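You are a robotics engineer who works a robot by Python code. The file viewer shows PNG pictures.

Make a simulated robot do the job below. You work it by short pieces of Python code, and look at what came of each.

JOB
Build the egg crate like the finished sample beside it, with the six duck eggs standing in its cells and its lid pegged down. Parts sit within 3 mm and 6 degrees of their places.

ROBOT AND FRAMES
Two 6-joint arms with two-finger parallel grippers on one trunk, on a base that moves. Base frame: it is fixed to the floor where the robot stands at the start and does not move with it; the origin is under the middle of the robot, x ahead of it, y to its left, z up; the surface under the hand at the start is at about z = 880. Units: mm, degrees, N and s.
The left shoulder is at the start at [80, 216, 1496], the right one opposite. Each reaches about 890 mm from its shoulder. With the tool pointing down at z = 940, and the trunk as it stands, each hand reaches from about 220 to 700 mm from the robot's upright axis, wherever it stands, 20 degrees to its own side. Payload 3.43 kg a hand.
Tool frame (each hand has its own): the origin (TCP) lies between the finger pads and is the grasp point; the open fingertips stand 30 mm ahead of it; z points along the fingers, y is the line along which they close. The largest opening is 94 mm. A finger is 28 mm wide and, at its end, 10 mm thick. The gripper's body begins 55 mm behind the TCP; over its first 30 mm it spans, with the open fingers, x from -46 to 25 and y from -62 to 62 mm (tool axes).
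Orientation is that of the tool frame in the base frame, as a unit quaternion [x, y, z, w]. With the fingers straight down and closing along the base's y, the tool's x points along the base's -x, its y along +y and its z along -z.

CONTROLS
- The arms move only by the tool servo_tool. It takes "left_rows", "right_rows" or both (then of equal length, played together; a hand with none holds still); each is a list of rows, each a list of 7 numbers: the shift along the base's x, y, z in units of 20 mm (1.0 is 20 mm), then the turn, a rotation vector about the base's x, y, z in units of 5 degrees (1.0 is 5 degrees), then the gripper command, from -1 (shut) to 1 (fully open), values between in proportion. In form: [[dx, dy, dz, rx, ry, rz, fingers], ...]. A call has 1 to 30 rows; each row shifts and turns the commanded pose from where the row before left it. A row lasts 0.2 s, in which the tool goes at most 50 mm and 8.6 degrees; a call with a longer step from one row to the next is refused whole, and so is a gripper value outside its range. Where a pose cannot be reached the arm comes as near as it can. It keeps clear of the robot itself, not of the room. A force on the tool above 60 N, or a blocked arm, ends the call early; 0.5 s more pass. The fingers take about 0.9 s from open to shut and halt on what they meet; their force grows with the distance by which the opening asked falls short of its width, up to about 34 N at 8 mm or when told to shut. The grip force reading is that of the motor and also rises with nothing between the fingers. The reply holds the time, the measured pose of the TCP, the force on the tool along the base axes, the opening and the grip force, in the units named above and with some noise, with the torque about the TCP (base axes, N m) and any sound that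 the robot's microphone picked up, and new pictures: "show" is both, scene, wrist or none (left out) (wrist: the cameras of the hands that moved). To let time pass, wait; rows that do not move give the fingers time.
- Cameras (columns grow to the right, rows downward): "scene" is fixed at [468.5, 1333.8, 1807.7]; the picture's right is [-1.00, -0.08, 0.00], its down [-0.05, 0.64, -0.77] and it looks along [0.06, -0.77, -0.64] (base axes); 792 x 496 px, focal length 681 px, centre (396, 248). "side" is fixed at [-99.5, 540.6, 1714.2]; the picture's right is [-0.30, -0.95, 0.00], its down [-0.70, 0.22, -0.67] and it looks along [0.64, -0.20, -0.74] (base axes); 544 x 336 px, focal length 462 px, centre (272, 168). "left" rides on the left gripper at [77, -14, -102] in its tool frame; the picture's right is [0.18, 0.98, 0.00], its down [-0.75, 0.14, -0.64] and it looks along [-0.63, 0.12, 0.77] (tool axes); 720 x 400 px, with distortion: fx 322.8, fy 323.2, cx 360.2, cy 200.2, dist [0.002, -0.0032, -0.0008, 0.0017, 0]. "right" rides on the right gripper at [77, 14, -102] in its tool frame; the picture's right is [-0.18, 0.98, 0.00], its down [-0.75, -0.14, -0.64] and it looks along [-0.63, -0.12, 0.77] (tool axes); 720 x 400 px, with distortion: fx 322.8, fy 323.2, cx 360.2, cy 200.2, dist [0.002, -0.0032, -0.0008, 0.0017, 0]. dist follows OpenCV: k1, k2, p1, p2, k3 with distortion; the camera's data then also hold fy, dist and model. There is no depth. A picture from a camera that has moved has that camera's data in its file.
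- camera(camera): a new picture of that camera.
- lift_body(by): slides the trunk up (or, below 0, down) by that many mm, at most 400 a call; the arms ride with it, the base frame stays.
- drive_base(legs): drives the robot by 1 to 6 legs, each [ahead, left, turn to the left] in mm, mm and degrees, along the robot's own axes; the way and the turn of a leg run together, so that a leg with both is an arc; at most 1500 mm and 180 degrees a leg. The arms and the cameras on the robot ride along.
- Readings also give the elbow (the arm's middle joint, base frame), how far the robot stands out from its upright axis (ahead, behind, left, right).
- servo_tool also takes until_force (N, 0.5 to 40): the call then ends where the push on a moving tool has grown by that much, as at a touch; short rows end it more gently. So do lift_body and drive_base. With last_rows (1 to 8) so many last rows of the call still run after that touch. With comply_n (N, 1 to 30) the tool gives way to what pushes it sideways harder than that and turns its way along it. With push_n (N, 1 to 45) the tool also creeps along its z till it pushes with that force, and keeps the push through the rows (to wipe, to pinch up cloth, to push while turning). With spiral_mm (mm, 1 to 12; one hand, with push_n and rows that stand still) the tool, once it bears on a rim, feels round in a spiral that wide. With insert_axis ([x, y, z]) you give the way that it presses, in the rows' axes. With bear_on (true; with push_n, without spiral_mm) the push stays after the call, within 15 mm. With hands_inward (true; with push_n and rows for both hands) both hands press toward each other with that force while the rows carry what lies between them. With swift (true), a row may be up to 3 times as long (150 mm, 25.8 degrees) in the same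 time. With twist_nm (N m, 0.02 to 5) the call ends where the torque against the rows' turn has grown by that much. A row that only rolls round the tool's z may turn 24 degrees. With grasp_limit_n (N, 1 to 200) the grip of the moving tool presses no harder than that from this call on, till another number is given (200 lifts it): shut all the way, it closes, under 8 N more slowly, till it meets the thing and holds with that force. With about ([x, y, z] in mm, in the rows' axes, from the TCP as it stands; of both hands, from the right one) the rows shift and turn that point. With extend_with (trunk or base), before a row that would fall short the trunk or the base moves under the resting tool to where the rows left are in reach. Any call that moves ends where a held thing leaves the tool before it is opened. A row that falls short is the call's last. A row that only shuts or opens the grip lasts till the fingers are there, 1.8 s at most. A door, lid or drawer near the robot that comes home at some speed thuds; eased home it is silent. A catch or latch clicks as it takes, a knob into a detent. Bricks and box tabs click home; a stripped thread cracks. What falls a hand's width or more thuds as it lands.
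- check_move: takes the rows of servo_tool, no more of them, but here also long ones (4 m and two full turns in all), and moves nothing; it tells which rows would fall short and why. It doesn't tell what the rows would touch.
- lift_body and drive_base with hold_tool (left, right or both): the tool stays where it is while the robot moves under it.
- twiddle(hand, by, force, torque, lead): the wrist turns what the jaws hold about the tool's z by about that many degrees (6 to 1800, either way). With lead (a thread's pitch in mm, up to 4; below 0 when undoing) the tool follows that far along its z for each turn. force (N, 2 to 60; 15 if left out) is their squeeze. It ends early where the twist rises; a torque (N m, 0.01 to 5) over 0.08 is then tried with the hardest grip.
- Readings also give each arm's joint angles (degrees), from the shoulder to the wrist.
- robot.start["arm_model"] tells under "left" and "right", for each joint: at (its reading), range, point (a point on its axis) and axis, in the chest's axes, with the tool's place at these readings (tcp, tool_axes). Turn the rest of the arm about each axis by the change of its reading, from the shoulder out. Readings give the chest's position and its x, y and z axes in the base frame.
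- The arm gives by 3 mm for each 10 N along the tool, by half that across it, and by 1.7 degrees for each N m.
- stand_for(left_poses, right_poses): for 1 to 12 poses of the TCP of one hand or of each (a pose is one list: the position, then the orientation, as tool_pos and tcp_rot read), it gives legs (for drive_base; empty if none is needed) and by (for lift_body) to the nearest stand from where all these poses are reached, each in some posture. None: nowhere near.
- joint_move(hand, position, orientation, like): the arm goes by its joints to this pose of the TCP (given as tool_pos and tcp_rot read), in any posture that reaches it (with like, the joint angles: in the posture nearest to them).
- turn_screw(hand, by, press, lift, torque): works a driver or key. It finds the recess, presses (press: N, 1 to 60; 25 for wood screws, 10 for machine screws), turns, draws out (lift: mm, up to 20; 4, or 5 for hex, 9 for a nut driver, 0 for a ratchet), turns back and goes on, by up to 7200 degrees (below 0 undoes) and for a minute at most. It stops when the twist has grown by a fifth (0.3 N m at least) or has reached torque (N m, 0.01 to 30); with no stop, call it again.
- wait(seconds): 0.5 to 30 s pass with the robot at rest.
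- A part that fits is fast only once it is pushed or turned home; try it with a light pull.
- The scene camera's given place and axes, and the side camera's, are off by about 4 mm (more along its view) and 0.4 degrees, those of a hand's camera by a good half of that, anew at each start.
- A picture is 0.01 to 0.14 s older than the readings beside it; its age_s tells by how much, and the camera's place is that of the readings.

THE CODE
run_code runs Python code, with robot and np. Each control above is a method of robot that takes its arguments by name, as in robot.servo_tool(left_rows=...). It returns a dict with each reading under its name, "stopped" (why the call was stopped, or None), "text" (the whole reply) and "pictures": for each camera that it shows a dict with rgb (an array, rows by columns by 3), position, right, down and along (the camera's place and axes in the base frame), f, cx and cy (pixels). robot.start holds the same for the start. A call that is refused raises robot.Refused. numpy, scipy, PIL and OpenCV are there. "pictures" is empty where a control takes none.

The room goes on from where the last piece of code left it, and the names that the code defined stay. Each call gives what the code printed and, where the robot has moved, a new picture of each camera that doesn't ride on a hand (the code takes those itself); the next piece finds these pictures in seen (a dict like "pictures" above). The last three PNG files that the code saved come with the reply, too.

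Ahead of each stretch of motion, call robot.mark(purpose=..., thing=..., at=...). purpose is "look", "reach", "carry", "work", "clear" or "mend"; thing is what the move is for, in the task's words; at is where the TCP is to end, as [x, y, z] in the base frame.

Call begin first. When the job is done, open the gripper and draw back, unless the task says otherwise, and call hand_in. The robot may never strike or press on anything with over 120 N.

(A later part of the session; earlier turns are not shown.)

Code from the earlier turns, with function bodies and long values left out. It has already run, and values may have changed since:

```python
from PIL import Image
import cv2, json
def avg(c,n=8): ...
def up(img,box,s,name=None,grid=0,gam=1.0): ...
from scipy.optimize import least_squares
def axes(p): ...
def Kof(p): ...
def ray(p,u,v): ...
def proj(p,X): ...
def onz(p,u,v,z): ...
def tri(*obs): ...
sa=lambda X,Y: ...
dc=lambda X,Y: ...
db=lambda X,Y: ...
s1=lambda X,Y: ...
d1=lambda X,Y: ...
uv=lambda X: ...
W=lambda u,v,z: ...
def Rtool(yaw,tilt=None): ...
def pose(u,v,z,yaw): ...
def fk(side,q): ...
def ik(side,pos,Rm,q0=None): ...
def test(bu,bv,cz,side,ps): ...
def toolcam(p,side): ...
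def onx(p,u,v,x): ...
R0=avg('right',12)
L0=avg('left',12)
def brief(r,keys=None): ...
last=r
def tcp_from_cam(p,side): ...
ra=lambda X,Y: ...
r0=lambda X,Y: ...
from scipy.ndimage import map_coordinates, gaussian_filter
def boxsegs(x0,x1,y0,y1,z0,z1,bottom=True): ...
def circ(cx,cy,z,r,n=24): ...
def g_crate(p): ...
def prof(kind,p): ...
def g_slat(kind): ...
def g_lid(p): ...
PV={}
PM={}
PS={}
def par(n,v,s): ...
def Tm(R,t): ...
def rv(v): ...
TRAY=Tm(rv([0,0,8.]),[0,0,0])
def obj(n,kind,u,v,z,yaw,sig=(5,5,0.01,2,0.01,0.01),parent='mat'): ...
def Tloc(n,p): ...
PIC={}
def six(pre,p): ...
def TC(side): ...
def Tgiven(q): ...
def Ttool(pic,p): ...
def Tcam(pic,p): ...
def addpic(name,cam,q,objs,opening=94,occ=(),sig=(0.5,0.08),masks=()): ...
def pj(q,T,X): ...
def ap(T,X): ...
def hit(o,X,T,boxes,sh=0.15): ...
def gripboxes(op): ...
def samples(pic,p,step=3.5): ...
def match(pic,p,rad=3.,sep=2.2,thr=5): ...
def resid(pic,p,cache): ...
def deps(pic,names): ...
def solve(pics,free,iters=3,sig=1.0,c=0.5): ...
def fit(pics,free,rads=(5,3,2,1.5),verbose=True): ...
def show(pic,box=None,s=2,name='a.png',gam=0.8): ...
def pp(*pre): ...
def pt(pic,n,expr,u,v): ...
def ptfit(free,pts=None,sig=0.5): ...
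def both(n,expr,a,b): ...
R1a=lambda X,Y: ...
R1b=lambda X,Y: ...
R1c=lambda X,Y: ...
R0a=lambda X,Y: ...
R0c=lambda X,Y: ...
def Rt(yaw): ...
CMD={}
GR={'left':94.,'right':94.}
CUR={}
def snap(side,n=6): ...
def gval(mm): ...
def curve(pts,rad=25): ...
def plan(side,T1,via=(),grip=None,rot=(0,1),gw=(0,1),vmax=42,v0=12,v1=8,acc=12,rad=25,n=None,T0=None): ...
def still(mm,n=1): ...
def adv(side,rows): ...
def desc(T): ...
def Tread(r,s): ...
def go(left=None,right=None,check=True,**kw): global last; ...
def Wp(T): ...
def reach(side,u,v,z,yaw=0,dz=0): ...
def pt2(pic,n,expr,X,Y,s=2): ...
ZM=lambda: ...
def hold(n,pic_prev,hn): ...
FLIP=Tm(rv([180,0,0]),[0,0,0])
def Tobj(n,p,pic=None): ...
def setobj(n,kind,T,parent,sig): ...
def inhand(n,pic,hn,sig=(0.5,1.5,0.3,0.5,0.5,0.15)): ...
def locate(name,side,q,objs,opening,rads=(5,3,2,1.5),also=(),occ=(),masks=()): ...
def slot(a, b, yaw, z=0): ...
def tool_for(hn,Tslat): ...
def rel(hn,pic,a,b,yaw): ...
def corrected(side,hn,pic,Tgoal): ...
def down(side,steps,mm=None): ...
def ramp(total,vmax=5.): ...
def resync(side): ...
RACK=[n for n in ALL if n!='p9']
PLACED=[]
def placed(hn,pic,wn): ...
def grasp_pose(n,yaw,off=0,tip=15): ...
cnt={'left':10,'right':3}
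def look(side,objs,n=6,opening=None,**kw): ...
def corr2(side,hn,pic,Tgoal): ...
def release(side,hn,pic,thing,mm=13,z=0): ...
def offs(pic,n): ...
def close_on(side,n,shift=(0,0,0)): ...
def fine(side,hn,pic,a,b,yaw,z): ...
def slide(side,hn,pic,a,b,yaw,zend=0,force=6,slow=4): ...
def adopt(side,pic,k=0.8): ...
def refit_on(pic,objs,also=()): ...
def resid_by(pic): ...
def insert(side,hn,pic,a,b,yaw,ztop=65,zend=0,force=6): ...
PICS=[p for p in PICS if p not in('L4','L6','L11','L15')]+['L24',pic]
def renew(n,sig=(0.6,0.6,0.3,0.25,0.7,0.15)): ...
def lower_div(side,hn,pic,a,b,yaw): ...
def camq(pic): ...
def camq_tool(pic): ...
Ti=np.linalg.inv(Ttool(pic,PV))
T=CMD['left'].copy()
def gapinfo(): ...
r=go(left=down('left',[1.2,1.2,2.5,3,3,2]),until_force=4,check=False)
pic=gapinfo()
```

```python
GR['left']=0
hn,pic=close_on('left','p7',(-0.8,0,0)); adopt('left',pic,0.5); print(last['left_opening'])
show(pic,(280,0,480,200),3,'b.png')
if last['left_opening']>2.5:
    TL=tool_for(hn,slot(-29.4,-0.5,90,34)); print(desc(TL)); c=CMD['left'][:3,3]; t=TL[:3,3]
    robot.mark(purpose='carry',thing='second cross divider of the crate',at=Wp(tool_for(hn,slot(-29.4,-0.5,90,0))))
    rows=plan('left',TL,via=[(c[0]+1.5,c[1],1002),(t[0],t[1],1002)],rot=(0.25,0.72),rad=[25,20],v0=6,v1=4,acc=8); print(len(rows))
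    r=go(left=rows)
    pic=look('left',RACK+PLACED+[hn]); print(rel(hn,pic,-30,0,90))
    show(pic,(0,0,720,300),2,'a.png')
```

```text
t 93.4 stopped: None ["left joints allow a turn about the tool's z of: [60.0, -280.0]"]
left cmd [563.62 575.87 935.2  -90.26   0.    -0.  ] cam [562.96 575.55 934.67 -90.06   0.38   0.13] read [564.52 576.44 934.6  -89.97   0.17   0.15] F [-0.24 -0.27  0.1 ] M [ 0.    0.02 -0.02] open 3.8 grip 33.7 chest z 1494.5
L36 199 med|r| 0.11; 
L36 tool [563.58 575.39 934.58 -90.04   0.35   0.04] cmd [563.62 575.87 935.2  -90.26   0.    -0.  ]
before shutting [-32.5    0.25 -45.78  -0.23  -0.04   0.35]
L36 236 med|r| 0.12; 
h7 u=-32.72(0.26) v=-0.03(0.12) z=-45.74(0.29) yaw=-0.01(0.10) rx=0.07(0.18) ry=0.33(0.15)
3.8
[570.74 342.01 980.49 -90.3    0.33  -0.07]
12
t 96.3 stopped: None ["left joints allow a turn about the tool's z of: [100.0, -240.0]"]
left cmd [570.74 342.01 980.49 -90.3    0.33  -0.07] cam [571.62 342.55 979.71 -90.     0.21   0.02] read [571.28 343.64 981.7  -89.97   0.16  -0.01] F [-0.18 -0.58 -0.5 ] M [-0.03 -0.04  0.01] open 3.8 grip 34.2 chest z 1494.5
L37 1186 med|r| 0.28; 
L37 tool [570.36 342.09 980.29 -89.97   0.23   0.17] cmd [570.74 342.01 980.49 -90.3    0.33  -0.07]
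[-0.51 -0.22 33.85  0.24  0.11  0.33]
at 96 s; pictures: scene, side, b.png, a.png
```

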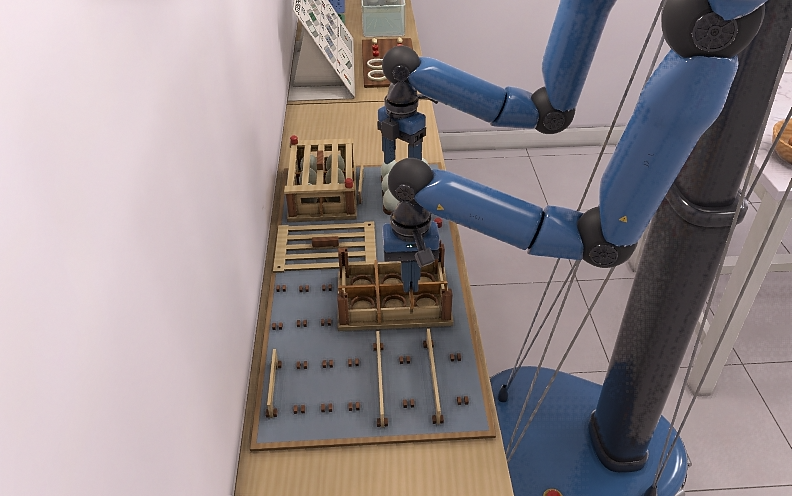

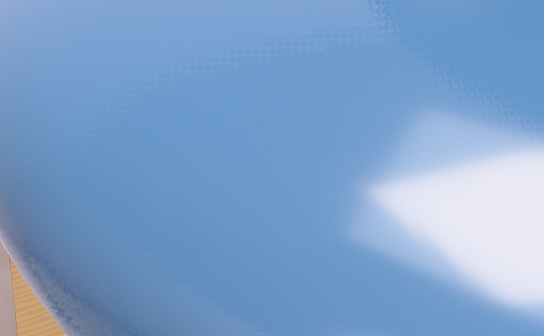

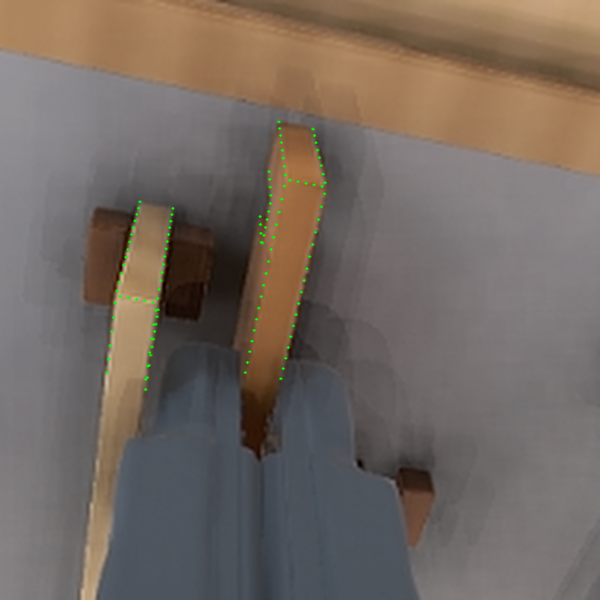

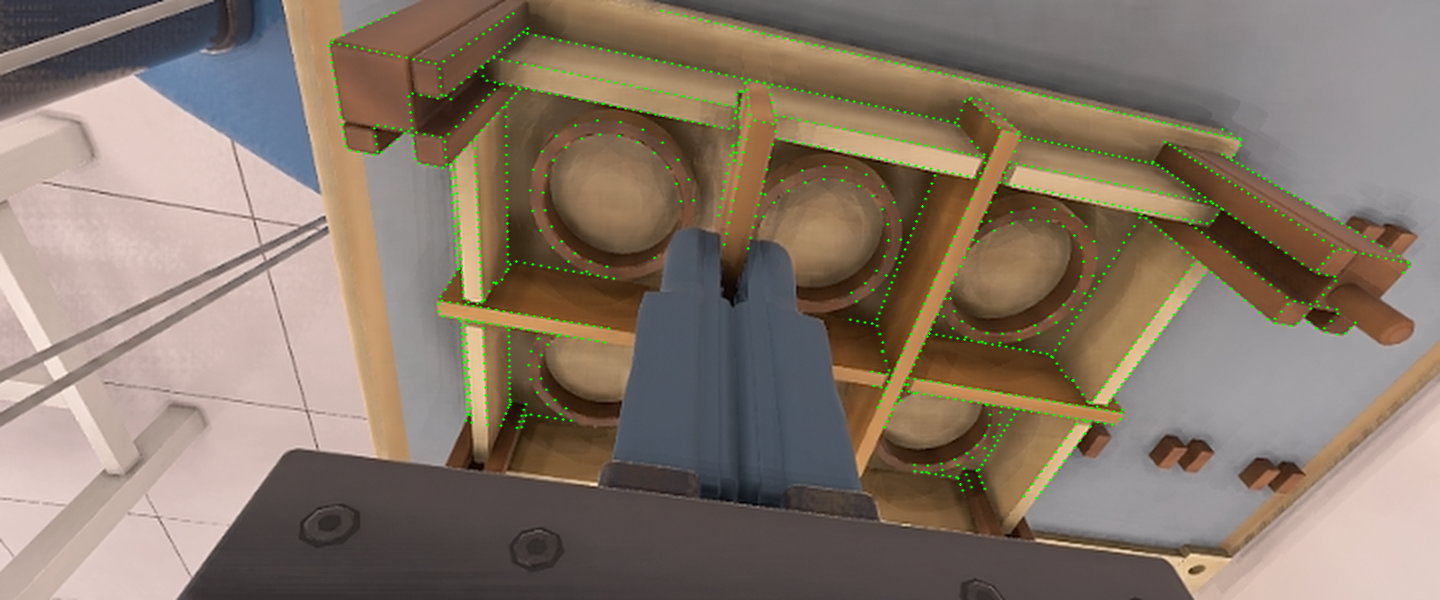

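```python
for n in('w4','w6b'): renew(n)
refit_on(pic,['crate']+PLACED+[hn],also=('w4b','w6bb','w2')); resid_by(pic); pp(*PLACED); print(rel(hn,pic,-30,0,90))
aa=-30+np.mean([PV['w4b.u'],PV['w6bb.u'],PV['w9.u']]); bb=(PV['w6bb.v']+PV['w2.v']+0)/3; print(aa,bb)
if abs(aa+29.4)<0.7 and abs(bb+0.6)<0.6:
    pic=lower_div('left',hn,pic,aa-0.2,bb+0.15,90.1)
    show(pic,(0,0,720,300),2,'a.png')
```

```text
L37 1211 med|r| 0.18; 
{'crate': (502, 0.25), 'w9': (8, 1.13), 'w4b': (269, 0.12), 'w3b': (68, 0.19), 'w10b': (95, 0.11), 'w6bb': (141, 0.16), 'w2': (88, 0.13), 'h7': (40, 0.19)}
w9 u=0.88(0.08) v=-63.94(0.10) z=0.21(0.11) yaw=179.88(0.08) rx=1.02(0.14) ry=-0.05(0.10)
w4b u=0.29(0.25) v=63.36(0.09) z=0.13(0.26) yaw=-180.01(0.05) rx=0.53(0.16) ry=-0.11(0.14)
w3b u=-93.82(0.27) v=-0.45(0.36) z=-0.01(0.28) yaw=89.97(0.14) rx=0.44(0.40) ry=-0.03(0.14)
w10b u=94.76(0.28) v=-0.82(0.43) z=0.10(0.29) yaw=90.18(0.18) rx=-0.46(0.47) ry=-0.04(0.15)
w6bb u=0.78(0.19) v=-1.14(0.23) z=0.12(0.22) yaw=179.91(0.10) rx=0.61(0.44) ry=-0.10(0.13)
w2 u=30.64(0.31) v=-1.00(0.21) z=-0.11(0.47) yaw=90.44(0.17) rx=-0.25(0.43) ry=0.02(0.19)
[-0.63 -0.13 33.74  0.16  0.11  0.38]
-29.35216270159682 -0.7138469387957024
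t 100.7 stopped: None ["left joints allow a turn about the tool's z of: [100.0, -240.0]"]
left cmd [571.22 342.07 945.85 -90.58   0.33  -0.07] cam [571.44 341.28 946.72 -90.5    0.28  -0.02] read [572.39 342.17 946.3  -90.46   0.24  -0.1 ] F [0.38 0.55 2.8 ] M [-0.03 -0.01 -0.01] open 3.8 grip 33.7 chest z 1494.6
L38 1220 med|r| 0.22; 
L38 tool [570.82 342.   946.45 -90.37   0.18   0.03] cmd [571.22 342.07 945.85 -90.58   0.33  -0.07]
in slot [-0.07 -0.11  0.04  0.1   0.15 -0.17] 20
at 101 s; pictures: scene, side, a.png
```

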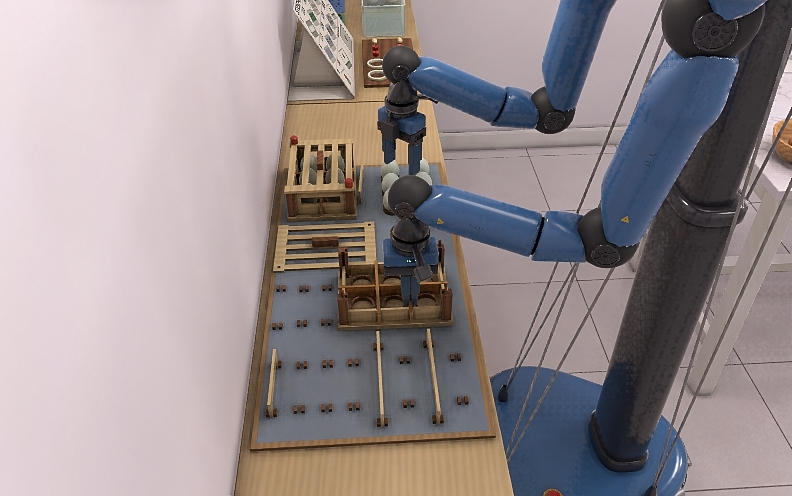

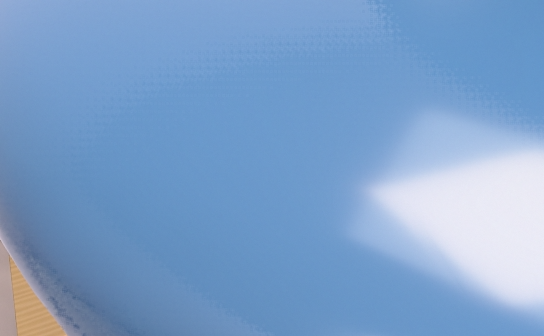

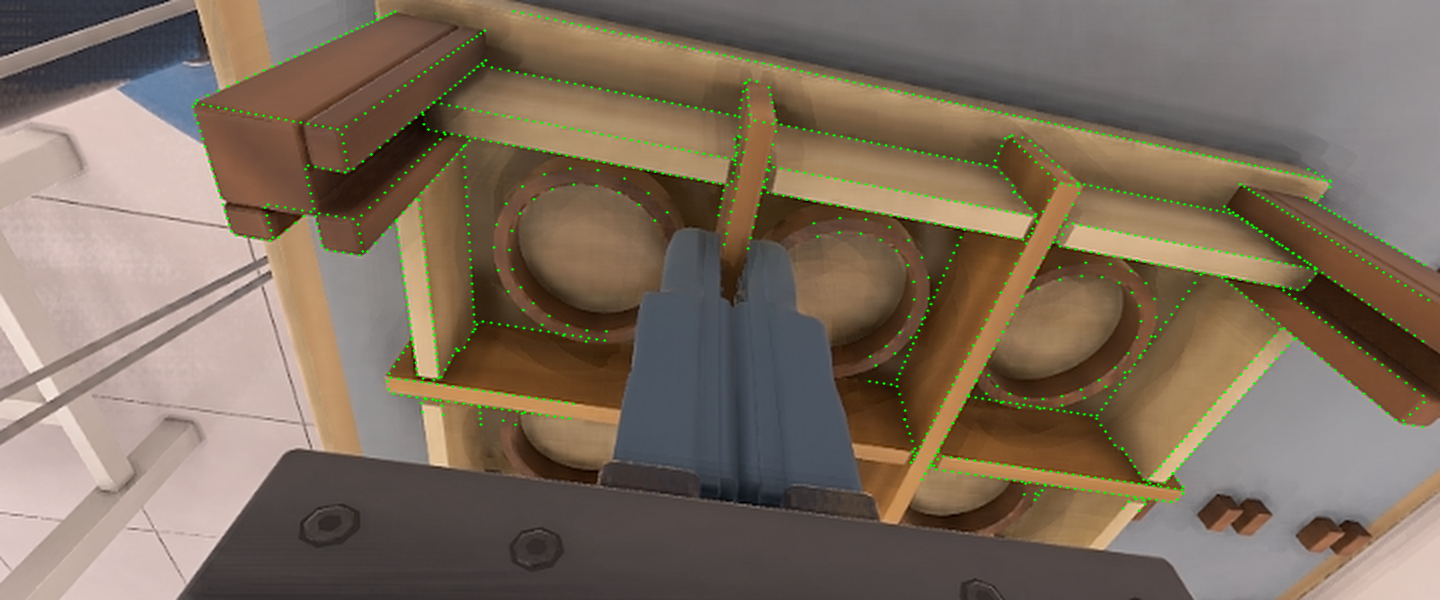

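```python
release('left',hn,pic,'second cross divider of the crate',mm=12); adopt('left',pic,0.6); PICS.append(pic)
th=np.linspace(0,np.pi,61)[:,None]; ph=np.linspace(0,2*np.pi,72,endpoint=False)[None]
def eggpts(c,R,C,k):
    s=np.cos(th); r=R*np.sin(th)*(1-k*s)
    return np.stack([c[0]+r*np.cos(ph),c[1]+r*np.sin(ph),c[2]+C*s+0*ph],-1).reshape(-1,3)
E0=np.array([[585,21],[585,-39],[585,-99],[513,21],[513,-39],[513,-99.]])
def egg_edges(pic,X,others,rad,Tg=None,op=None):
    e=PIC[pic];q=e['q'];Tc=Tcam(pic,PV);x=pj(q,Tc,X); a=np.arange(72)*np.pi/36; N=np.stack([np.cos(a),np.sin(a)],1)
    k=(x@N.T).argmax(0); b=x[k]; Hh,Ww=q['rgb'].shape[:2]
    ok=(b[:,0]>rad+2)&(b[:,0]<Ww-rad-2)&(b[:,1]>rad+2)&(b[:,1]<Hh-rad-2)
    if e['cam'] in('left','right'): ok&=~hit(Tc[:3,3],X[k],Ttool(pic,PV),gripboxes(e['opening']))
    for m in e['masks']: ok&=~((b[:,0]>m[0])&(b[:,0]<m[2])&(b[:,1]>m[1])&(b[:,1]<m[3]))
    for Y in others:
        hull=cv2.convexHull(pj(q,Tc,Y).astype(np.float32)); ok&=np.array([cv2.pointPolygonTest(hull,(float(p[0]),float(p[1])),True)<-2 for p in b])
    ds=np.arange(-rad-1,rad+1.01,0.25); Q=b[:,None]+ds[None,:,None]*N[:,None]-0.5
    g=sum(map_coordinates(im,[Q[...,1],Q[...,0]],order=1,mode='nearest') for im in e['im'])/3
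    G=g[:,:-4]-g[:,4:]; j=G.argmax(1); ok&=(G.max(1)>6)&(j>0)&(j<G.shape[1]-1)
    return (b+ds[2:-2][j][:,None]*N)[ok],N[ok]
EG=np.r_[E0.ravel(),920,22.5,30,0.08]
def eggX(x,i): return eggpts([x[2*i],x[2*i+1],x[12]],*x[13:16])
EP=['R0','R2','S0','D0']
for rad in(6,4,2,1.5):
    ob=[]
    for p in EP:
        for i in range(6):
            m,N=egg_edges(p,eggX(EG,i),[eggX(EG,j)[::7] for j in range(6) if j!=i],rad if p[0]=='R' else min(rad,3))
            if len(m): ob.append((p,i,m,N,Tcam(p,PV)))
    f=lambda x:np.concatenate([(pj(PIC[p]['q'],Tc,eggX(x,i))@N.T).max(0)-(m*N).sum(1) for p,i,m,N,Tc in ob])
    s=least_squares(f,EG,loss='cauchy',f_scale=0.5,diff_step=1e-4,x_scale=np.r_[np.ones(15),0.03],max_nfev=10); EG=s.x
    print(EG,np.median(np.abs(s.fun)))
zz=np.linspace(-1,1,401); rr=EG[13]*np.sqrt(1-zz**2)*(1-EG[15]*zz); print('bottom',EG[12]-EG[14]-ZM(),'widest at',EG[14]*(1+zz[rr.argmax()]),'dia',2*rr.max(),'height',2*EG[14])
def draw_eggs(p,box,sc):
    im=up(PIC[p]['q']['rgb'],box,sc)
    for i in range(6):
        h=cv2.convexHull(((pj(PIC[p]['q'],Tcam(p,PV),eggX(EG,i))-box[:2])*sc).astype(np.int32)); cv2.polylines(im,[h],True,(0,200,0),1)
    return im
Image.fromarray(draw_eggs('R2',(100,0,560,180),3)).save('a.png'); Image.fromarray(np.hstack([draw_eggs('D0',(340,115,440,205),7),draw_eggs('S0',(370,145,450,235),7)])).save('b.png')
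```

```text
t 101.7 stopped: None ["left joints allow a turn about the tool's z of: [100.0, -240.0]"]
left cmd [571.22 342.07 945.85 -90.58   0.33  -0.07] cam [571.32 342.32 945.67 -90.47   0.33  -0.07] read [572.39 342.17 945.4  -90.46   0.24  -0.1 ] F [ 0.1  -0.01  0.2 ] M [0.01 0.01 0.  ] open 12.1 grip 0.1 chest z 1494.5
[ 584.59   18.34  584.34  -41.48  584.16 -101.31  512.77   18.6   512.49  -41.33  512.29 -101.28  917.9    21.92   28.39    0.06] 0.1913663933652856
[ 584.61   18.35  584.39  -41.48  584.2  -101.32  512.83   18.55  512.46  -41.37  512.26 -101.28  917.95   21.96   28.79    0.06] 0.17266940215299087
[ 584.62   18.34  584.38  -41.47  584.2  -101.32  512.83   18.56  512.46  -41.38  512.28 -101.26  918.     21.96   28.73    0.07] 0.24377724454420857
[ 584.62   18.34  584.37  -41.48  584.21 -101.32  512.84   18.56  512.47  -41.37  512.28 -101.26  918.     21.96   28.72    0.07] 0.24668157388259715
bottom 0.6728925896144347 widest at 26.855536256905477 dia 44.012149772979775 height 57.44499734097428
at 102 s; pictures: scene, side, a.png, b.png
```

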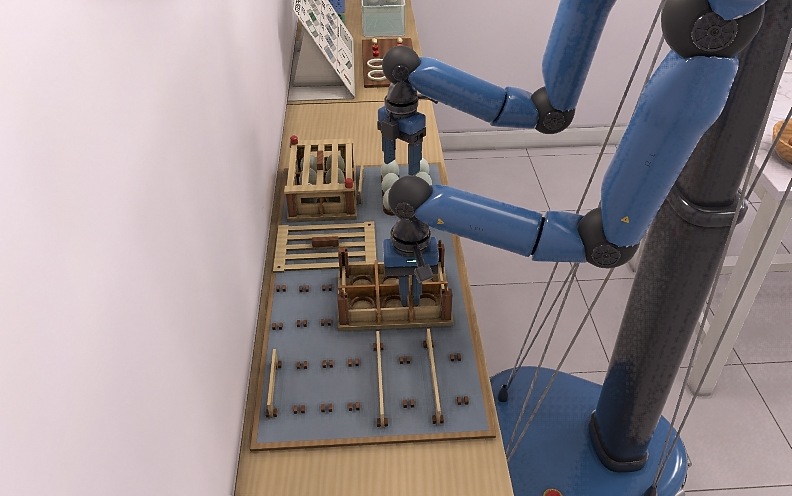

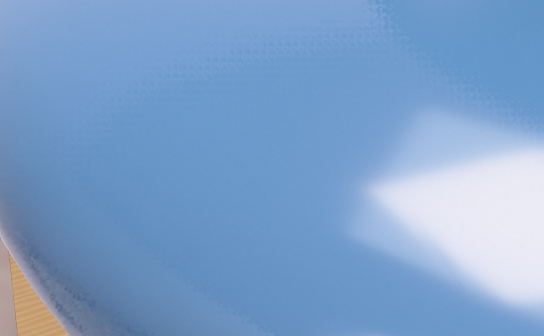

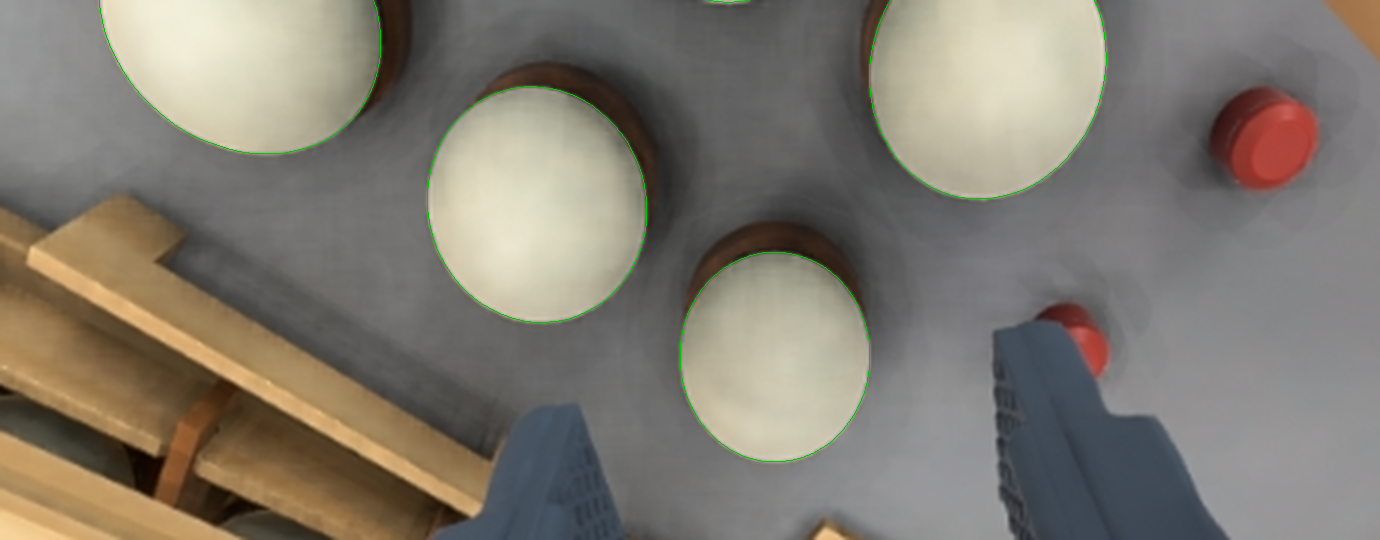

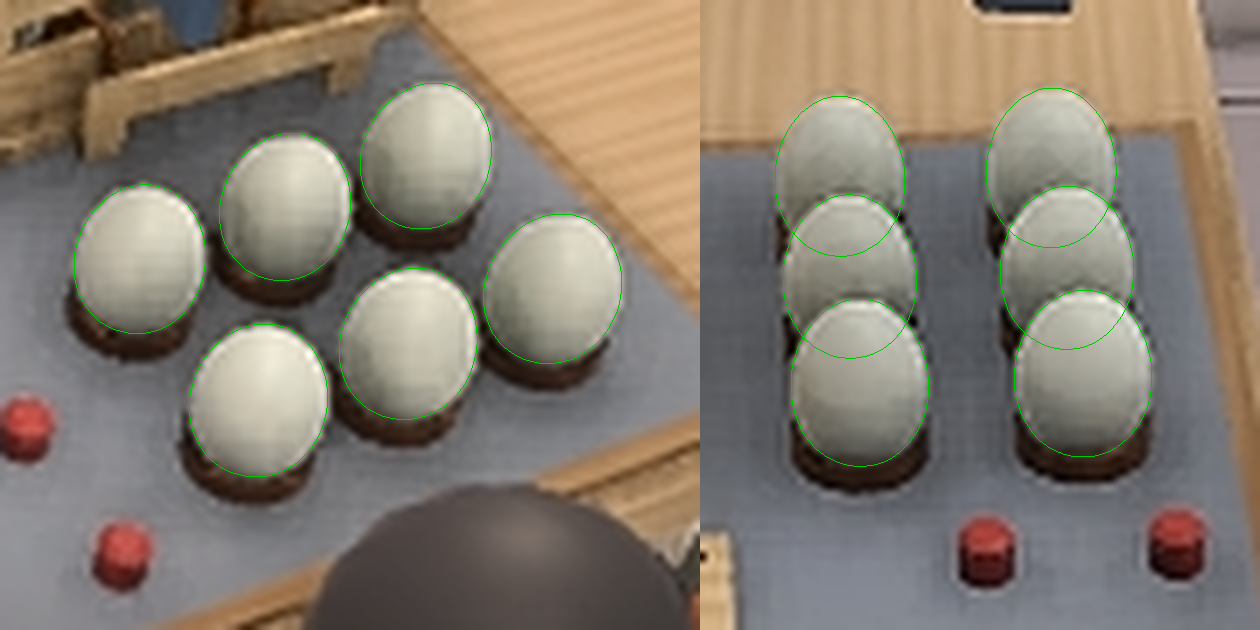

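```python
tiles=[]
for q,cs in((L0,[(165,262),(268,274),(491,299),(574,309),(146,224),(587,279)]),(R0,[(163,315),(243,308),(464,284),(567,273),(150,286),(587,234)])):
    tiles.append(np.hstack([up(q['rgb'],(x-20,y-20,x+20,y+20),6,None,0,0.55) for x,y in cs]))
Image.fromarray(np.vstack(tiles)).save('a.png')
tiles=[]
for q,cs in((L0,[(245,105),(478,145),(200,125),(515,175)]),(R0,[(250,148),(482,108),(212,180),(528,130)])):
    tiles.append(np.hstack([up(q['rgb'],(x-22,y-22,x+22,y+22),8,None,0,0.7) for x,y in cs]))
Image.fromarray(np.vstack(tiles)).save('b.png')
pp('left','right')
```

```text
left x=-0.43(0.13) rx=0.27(0.04) y=1.92(0.34) ry=0.05(0.04) z=1.26(0.55) rz=-0.05(0.05)
right x=-3.11(0.48) rx=0.23(0.08) y=0.24(0.64) ry=-0.03(0.07) z=0.38(0.68) rz=0.01(0.07)
at 102 s; pictures: a.png, b.png
```

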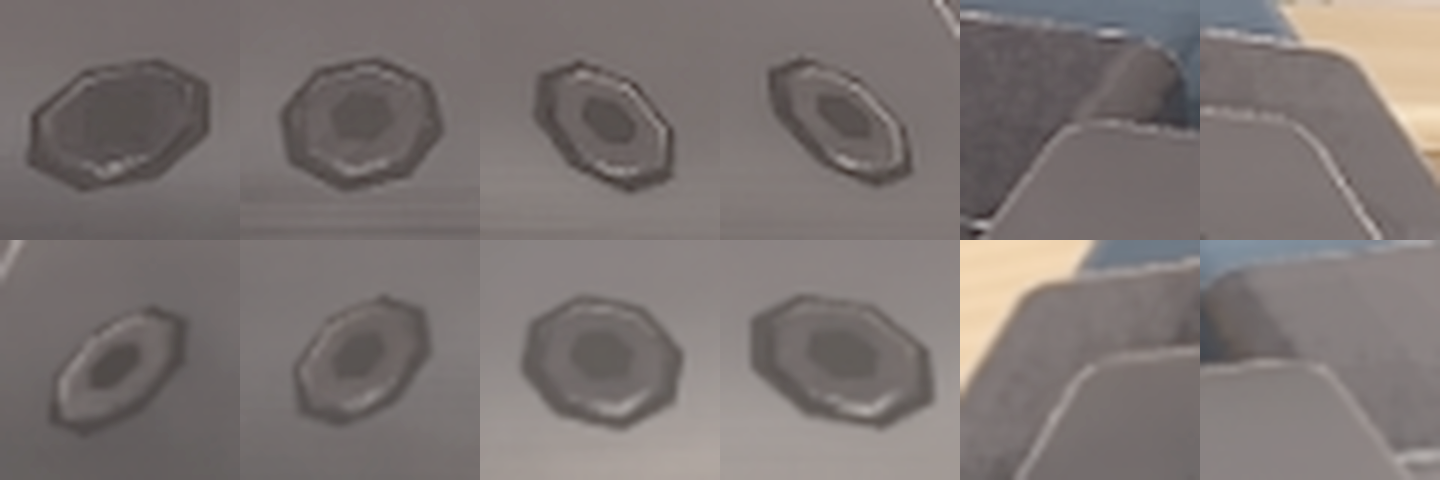

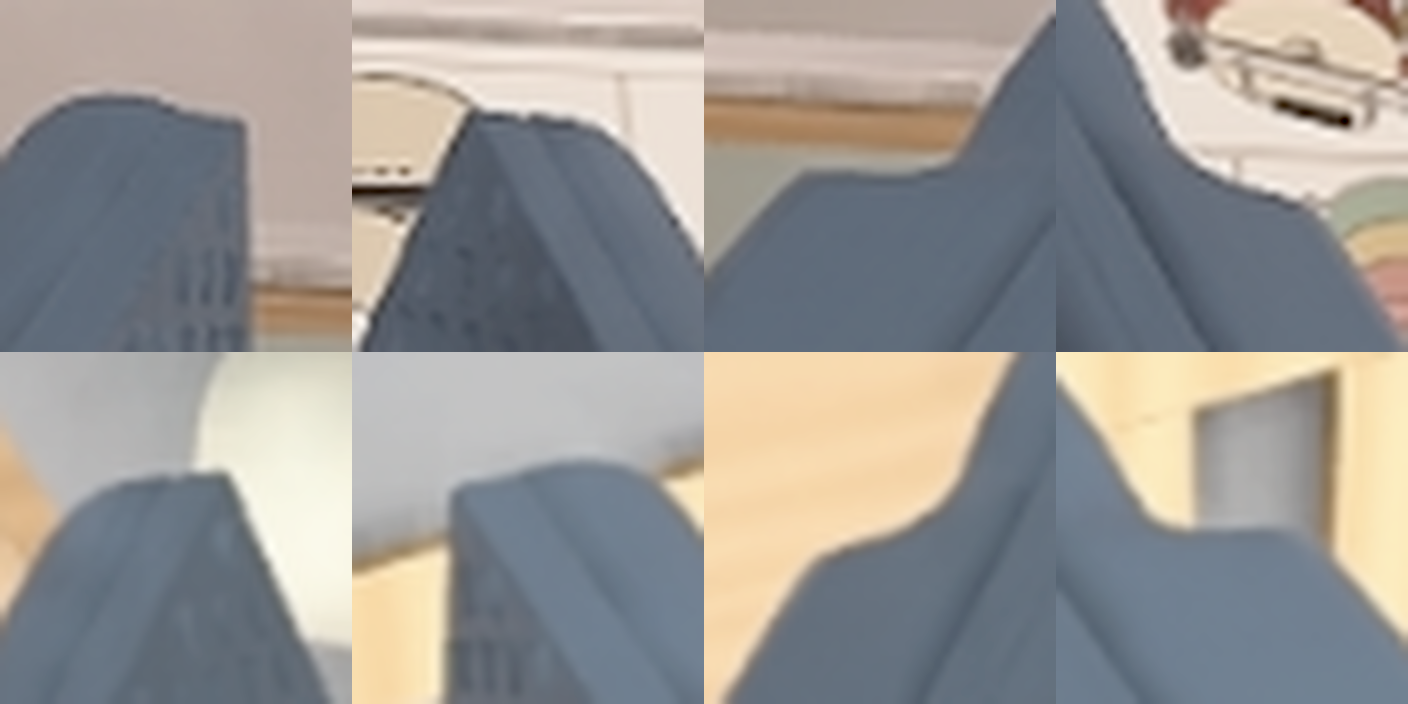

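```python
cl=[(165,262),(268,274),(491,299),(574,309),(146,224),(587,279)]; cr=[(163,315),(243,308),(464,284),(567,273),(150,286),(587,234)]
pl=[(119,124),(362,124),(604,126),(841,122),(1072,120),(1302,117)]; pr=[(118,372),(362,362),(603,363),(842,362),(1088,361),(1326,360)]
FL=[(c[0]-20+(p[0]-240*i)/6,c[1]-20+p[1]/6) for i,(c,p) in enumerate(zip(cl,pl))]; FR=[(c[0]-20+(p[0]-240*i)/6,c[1]-20+(p[1]-240)/6) for i,(c,p) in enumerate(zip(cr,pr))]
FL+=[(245-22+245/8,105-22+121/8),(478-22+(475-352)/8,145-22+111/8)]; FR+=[(250-22+228/8,148-22+(474-352)/8),(482-22+(453-352)/8,108-22+(490-352)/8)]
ql=camq_tool('L2'); XF=np.array([onx(ql,*p,25 if i<6 else 14) for i,p in enumerate(FL)]); print(XF)
def fr(x):
    p=dict(PV); p.update(zip(['right.x','right.y','right.z','right.rx','right.ry','right.rz'],x))
    r=(pj(R0,TC('right')@six('right.',p),XF)-np.array(FR)).ravel()/0.4
    return np.r_[r,(x[3:]-[PV['right.rx'],PV['right.ry'],PV['right.rz']])/0.08]
s=least_squares(fr,[PV['right.'+k] for k in('x','y','z','rx','ry','rz')]); print(s.x,s.fun[:16]*0.4)
```

```text
[[ 25.   -39.2  -66.14]
 [ 25.   -21.47 -66.12]
 [ 25.    21.57 -66.  ]
 [ 25.    39.39 -65.96]
 [ 25.   -46.51 -57.91]
 [ 25.    46.65 -57.39]
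 [ 14.   -47.95  28.59]
 [ 14.    48.47  28.42]]
[-2.14 -0.18  0.35  0.22 -0.05 -0.08] [ 0.07  0.03  0.37  0.14  0.3   0.03  0.88  0.02 -0.75  0.79 -1.91 -0.84  0.31 -0.49  1.52  0.35]
at 102 s; pictures: none, as the robot has not moved
```

```python
for k,v,s_ in(('x',-2.2,0.15),('y',-0.15,0.4),('z',0.35,0.5)): PM['right.'+k]=v; PS['right.'+k]=s_
PICS=[p for p in PICS if p not in('L8','L19','L23','L27')]
fit(PICS,lambda n:True,rads=(2,1.5),verbose=False); pp('','right','left','crate','R0','R1','R2','p11','lid')
for rad in(2,1.5):
    ob=[]
    for p in EP:
        for i in range(6):
            m,N=egg_edges(p,eggX(EG,i),[eggX(EG,j)[::7] for j in range(6) if j!=i],rad)
            if len(m): ob.append((p,i,m,N,Tcam(p,PV)))
    f=lambda x:np.concatenate([(pj(PIC[p]['q'],Tc,eggX(x,i))@N.T).max(0)-(m*N).sum(1) for p,i,m,N,Tc in ob])
    s=least_squares(f,EG,loss='cauchy',f_scale=0.5,diff_step=1e-4,x_scale=np.r_[np.ones(15),0.03],max_nfev=10); EG=s.x
print(EG,EG[12]-ZM(),desc(Ttool('R2',PV)))
CMD['right'][:3,3]=Ttool('R2',PV)[:3,3]
ETIP=29.5
def egg_pose(i,yaw): return Tm(Rt(yaw),[EG[2*i],EG[2*i+1],ZM()+ETIP+30])
TR=egg_pose(0,45); t=TR[:3,3]
TL=grasp_pose('p5',-90,tip=23); c=CMD['left'][:3,3]; tl=TL[:3,3]
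fa=lambda n=None:plan('left',TL,via=[(c[0],c[1],995),(590,440,1000),(tl[0],tl[1],990)],grip=16,gw=(0.25,0.5),rot=(0.12,0.85),rad=[25,50,25],v0=8,v1=4,acc=10,n=n)
fb=lambda n=None:plan('right',TR,via=[(t[0],t[1],1000)],grip=55,gw=(0,0.3),rad=14,v0=8,v1=4,acc=6,n=n)
n=max(len(fa()),len(fb())); print(n)
robot.mark(purpose='reach',thing='first duck egg',at=Wp(TR))
r=go(fa(n),fb(n))
def look_eggs(idx,n=6):
    cnt['right']+=1; name='R%d'%cnt['right']; q=snap('right',n)
    addpic(name,'right',q,[],opening=last['right_opening'],sig=(0.8,0.12)); ks=[name+'.'+k for k in('x','y','z','rx','ry','rz')]; sg=np.array([1,1,1,.1,.1,.1])
    for rad in(8,4,2):
        ob=[(eggX(EG,i),*egg_edges(name,eggX(EG,i),[eggX(EG,j)[::7] for j in idx if j!=i],rad)) for i in idx]; ob=[o for o in ob if len(o[1])]
        def f(x):
            p=dict(PV);p.update(zip(ks,x));Tc=Tcam(name,p)
            return np.r_[np.concatenate([(pj(q,Tc,X)@N.T).max(0)-(m*N).sum(1) for X,m,N in ob]),x/sg*0.7]
        s=least_squares(f,[PV[k] for k in ks],loss='soft_l1',f_scale=0.5,max_nfev=10); PV.update(zip(ks,s.x))
    print(name,'n',len(s.fun)-6,'med %.2f'%np.median(np.abs(s.fun[:-6])),'tool',desc(Ttool(name,PV))); return name
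EI=[0,1,2,3,4,5]
pic=look_eggs(EI); print('to go',TR[:3,3]-Ttool(pic,PV)[:3,3])
Image.fromarray(draw_eggs(pic,(0,0,720,300),2)).save('a.png')
```

```text
dims zmat=888.63(0.49) La=213.71(0.22) Lb=153.81(0.15) tb=11.96(0.01) A=90.69(0.10) B=60.71(0.07) H=64.85(0.11) core=11.94(0.05) g=6.48(0.05) gd=5.46(0.04) P=59.89(0.07) rh=10.59(0.08) ro=22.44(0.04) ri=18.98(0.04) h=28.50(0.01) nw=6.37(0.06) nd=14.49(0.11) t=4.88(0.01) Ll=177.98(0.26) Ls=118.12(0.20) Dl=207.71(0.34) Ds=147.75(0.25) Pn=59.98(0.10) Dln=94.05(0.24) Dsn=64.02(0.14) hr=36.55(0.01) rgap=18.99(0.01) leg=15.81(0.11) lLa=209.54(0.34) lLb=149.68(0.27) lt=6.40(0.01) le=23.99(3.00) lha=93.96(0.27) lhb=64.02(0.24) lhr=3.60(0.16) lp=32.00(0.04) lw=13.75(0.06) ha=54.60(0.44) hb=12.73(0.25) hh=17.68(0.15)
right x=-2.28(0.14) rx=0.23(0.07) y=-0.07(0.34) ry=-0.09(0.06) z=0.36(0.41) rz=0.02(0.07)
left x=-0.36(0.13) rx=0.27(0.04) y=1.84(0.29) ry=0.02(0.05) z=1.35(0.44) rz=-0.04(0.05)
crate u=599.88(0.23) v=310.16(0.23) yaw=-0.33(0.06)
R0 x=-0.49(0.37) rx=0.01(0.06) y=-0.47(0.38) ry=0.03(0.07) z=-0.18(0.40) rz=-0.03(0.06)
R1 x=0.02(0.34) rx=-0.00(0.06) y=-0.17(0.29) ry=0.01(0.07) z=-0.07(0.36) rz=0.03(0.05)
R2 x=0.66(0.42) rx=0.05(0.07) y=0.27(0.44) ry=0.03(0.08) z=0.62(0.38) rz=0.03(0.06)
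p11 u=653.65(0.49) v=-65.90(0.53) yaw=85.63(0.16)
lid u=733.56(0.36) v=140.91(0.32) yaw=-0.23(0.07)
[ 584.35   18.83  584.08  -41.    583.87 -100.83  512.59   19.1   512.21  -40.8   511.97 -100.7   918.09   21.95   28.7     0.07] 29.463156798357204 [ 563.74    8.68 1024.82   45.01    0.39    0.27]
10
t 104.2 stopped: None ["left joints allow a turn about the tool's z of: [70.0, -260.0]", "right joints allow a turn about the tool's z of: [220.0, -120.0]"]
left cmd [635.49 513.21 941.63 -90.28  -0.    -0.  ] cam [635.35 513.78 942.67 -90.5    0.14  -0.27] read [636.12 513.97 942.9  -90.46   0.15  -0.17] F [-1.64  0.53  0.3 ] M [0.02 0.02 0.02] open 15.6 grip 0.0 chest z 1494.5
right cmd [584.35  18.83 948.13  45.    -0.     0.  ] cam [583.58  19.63 948.23  45.03   0.31   0.37] read [584.78  18.6  948.7   44.98   0.29   0.22] F [-0.42 -0.14 -0.4 ] M [ 0.01  0.01 -0.01] open 55.6 grip 0.3 chest z 1494.5
R4 n 176 med 0.24 tool [583.63  18.84 948.29  45.02   0.37   0.34]
to go [ 0.72 -0.01 -0.16]
at 104 s; pictures: scene, side, a.png
```

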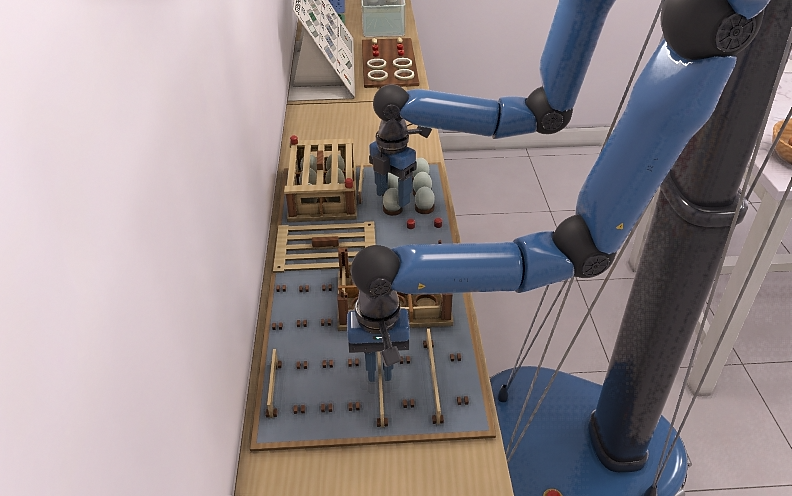

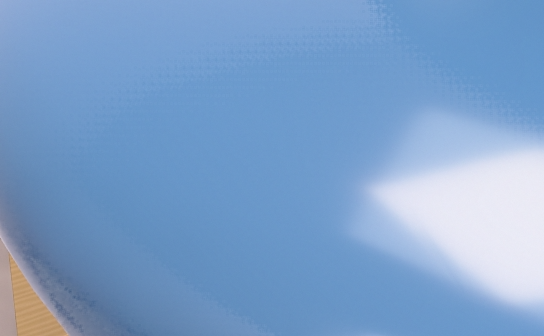

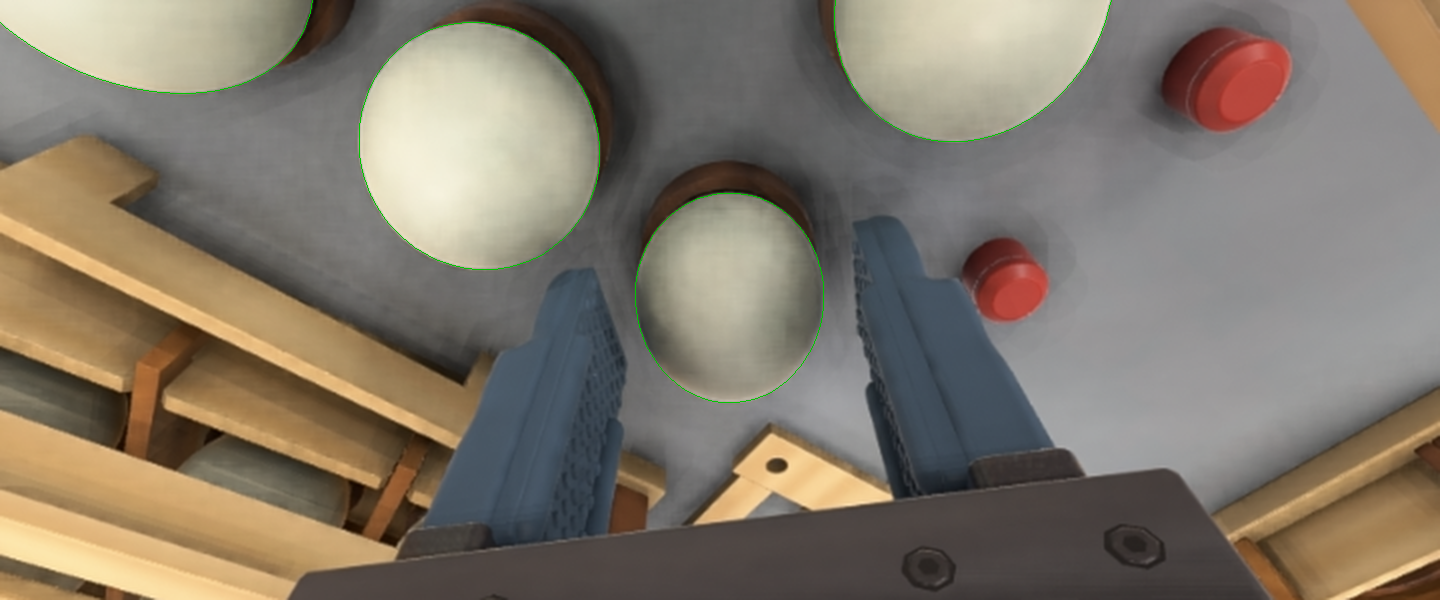

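```python
def egg_in_hand(pic,x0=None):
    e=PIC[pic]; q=e['q']; Tt=Ttool(pic,PV)@FLIP; Tc=Tcam(pic,PV)
    x=np.array([0,0,-(ETIP+30)+EG[12]-ZM()]) if x0 is None else np.array(x0,float); xp=x.copy()
    X=lambda x:ap(Tt,eggpts(x,*EG[13:16]))
    for rad in(6,3,2):
        m,N=egg_edges(pic,X(x),[],rad)
        s=least_squares(lambda x:np.r_[(pj(q,Tc,X(x))@N.T).max(0)-(m*N).sum(1),(x-xp)/3],x,loss='cauchy',f_scale=0.5); x=s.x
    print('egg in hand',x,'n',len(m),'med %.2f'%np.median(np.abs(s.fun[:-3]))); return x
def grip_egg(shift):
    rows=still(GR['right']) if np.linalg.norm(shift)>0.5 else []
    if rows: rows[0][:3]=[float(x) for x in TRAY[:3,:3]@np.array(shift,float)/20]
    go(right=rows+still(0),check=False,grasp_limit_n=12)
x_before=egg_in_hand(pic)
grip_egg([0.7,0,-0.2]); EI.remove(0)
pic=look_eggs(EI); xe=egg_in_hand(pic)
up(PIC[pic]['q']['rgb'],(240,40,500,260),4,'a.png')
```

```text
egg in hand [ -0.38   0.81 -30.1 ] n 47 med 0.23
t 106.1 stopped: None ["right joints allow a turn about the tool's z of: [220.0, -120.0]"]
right cmd [585.05  18.83 947.93  45.    -0.     0.  ] cam [585.99  18.64 948.18  44.93   0.28   0.3 ] read [584.78  17.89 946.8   44.98   0.36   0.36] F [-0.95 -0.98  2.2 ] M [-0.04  0.05  0.02] open 41.8 grip 10.2 chest z 1494.5
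R5 n 126 med 0.23 tool [584.92  18.81 947.79  44.97   0.32   0.31]
egg in hand [  0.85   0.2  -29.34] n 42 med 0.19
at 106 s; pictures: scene, side, a.png
```

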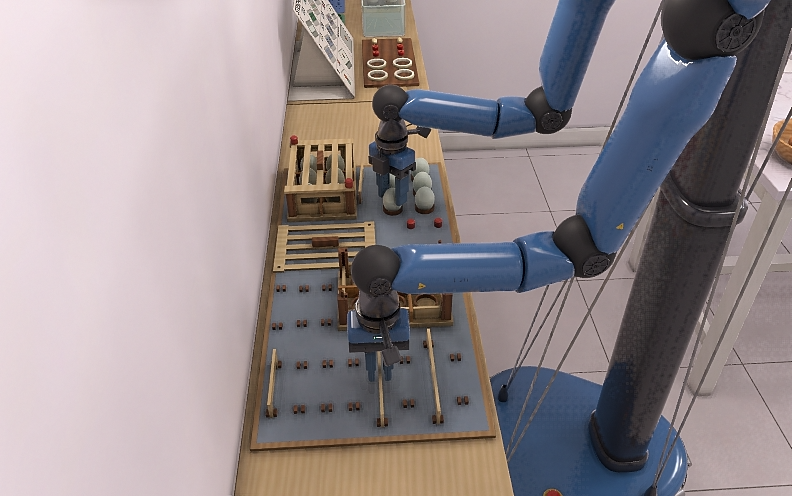

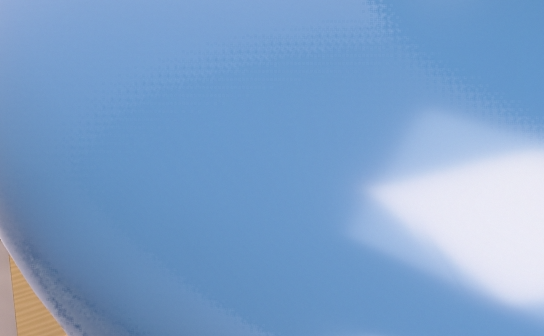

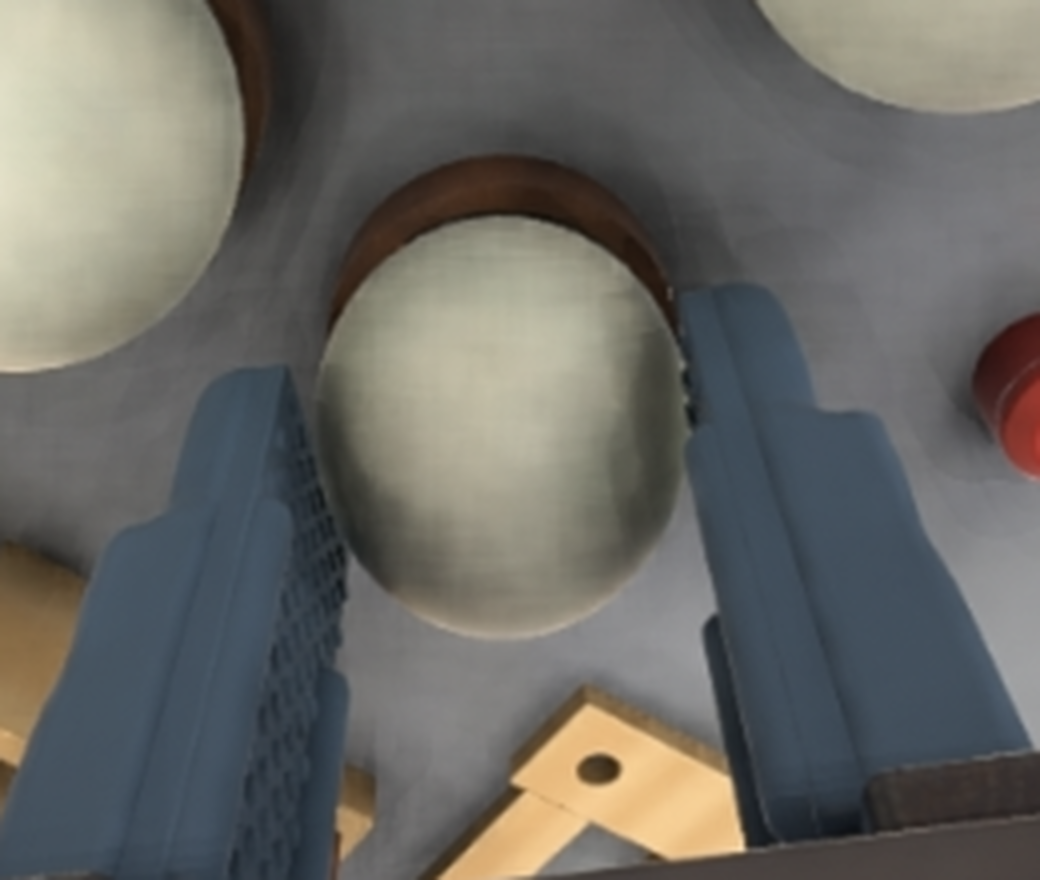

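```python
robot.mark(purpose='carry',thing='first duck egg',at=Wp(slot(60,30,0,ETIP+30)))
r=go(right=down('right',[-2,-5]),check=False)
pic=look_eggs(EI); xe=egg_in_hand(pic,xe)
```

```text
t 107.0 stopped: None ["right joints allow a turn about the tool's z of: [220.0, -120.0]"]
right cmd [585.05  18.83 954.93  45.    -0.     0.  ] cam [584.76  18.97 954.68  44.96   0.23   0.27] read [585.05  18.36 955.1   44.98   0.36   0.36] F [ 0.15  0.38 -0.4 ] M [-0.01  0.02 -0.05] open 41.7 grip 9.5 chest z 1494.5
R6 n 127 med 0.23 tool [584.17  18.97 954.45  44.98   0.26   0.3 ]
egg in hand [  0.92   0.18 -29.22] n 41 med 0.24
at 107 s; pictures: scene, side
```

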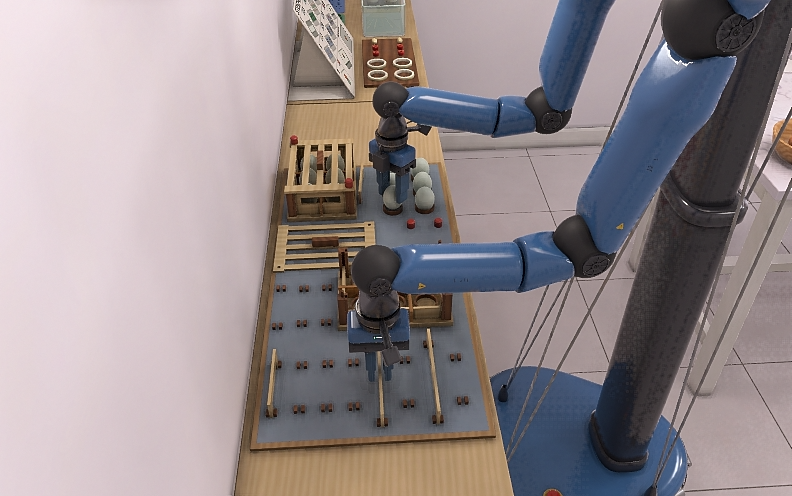

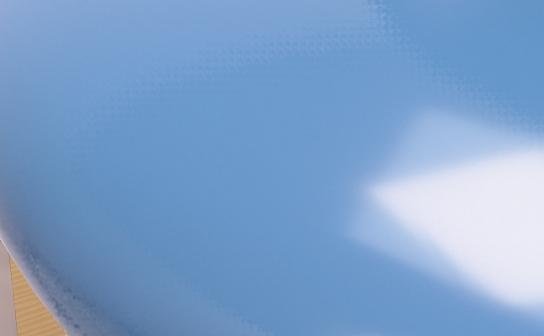

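```python
EGGZ=EG[12]-ZM(); EOCC=[]
def egg_tool(a,b,yaw,xe,lift):
    R=Rt(yaw); c=ap(Tobj('crate',PV),np.array([[a,b,EGGZ+lift]]))[0]; return Tm(R,c-R@FLIP[:3,:3]@xe)
def carry_egg(a,b,yaw,xe,via,zc=1015):
    T=egg_tool(a,b,yaw,xe,14); c=CMD['right'][:3,3]; t=T[:3,3]
    rows=plan('right',T,via=[(c[0],c[1],zc),*[(x,y,zc) for x,y in via],(t[0],t[1],zc)],rot=(0.15,0.8),rad=[25]+[50]*len(via)+[18],v0=8,v1=4,acc=7,vmax=38)
    go(right=rows)
    return look_cell(a,b,xe)
def look_cell(a,b,xe):
    Te=CUR['right']@FLIP@Tm(np.eye(3),xe)
    pic=look('right',['crate','lid']+PLACED,occ=EOCC+[(Te,[(-24,24,-24,24,-30,31)])])
    x=egg_in_hand(pic,xe); c=ap(np.linalg.inv(Tobj('crate',PV))@Ttool(pic,PV)@FLIP,x[None])[0]-[a,b,EGGZ]; print('egg from its seat',c)
    return pic,x,c
adopt('right',pic,0.6)
pic,xe,c=carry_egg(60,30,45,xe,[],zc=1012)
show(pic,(0,0,720,300),2,'a.png')
```

```text
t 110.5 stopped: None ["right joints allow a turn about the tool's z of: [180.0, -160.0]"]
right cmd [660.57 340.59 973.28  45.    -0.     0.  ] cam [662.56 341.45 972.59  44.97   0.33   0.33] read [662.25 340.65 973.7   44.98   0.36   0.36] F [ 0.57 -0.28 -0.7 ] M [-0.03 -0.02  0.02] open 41.7 grip 10.4 chest z 1494.5
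R7 890 med|r| 0.26; 
R7 tool [660.46 340.55 973.21  45.01   0.28   0.35] cmd [660.57 340.59 973.28  45.    -0.     0.  ]
egg in hand [  0.86   0.21 -29.35] n 47 med 0.21
egg from its seat [-0.23  0.13 13.81]
at 111 s; pictures: scene, side, a.png
```

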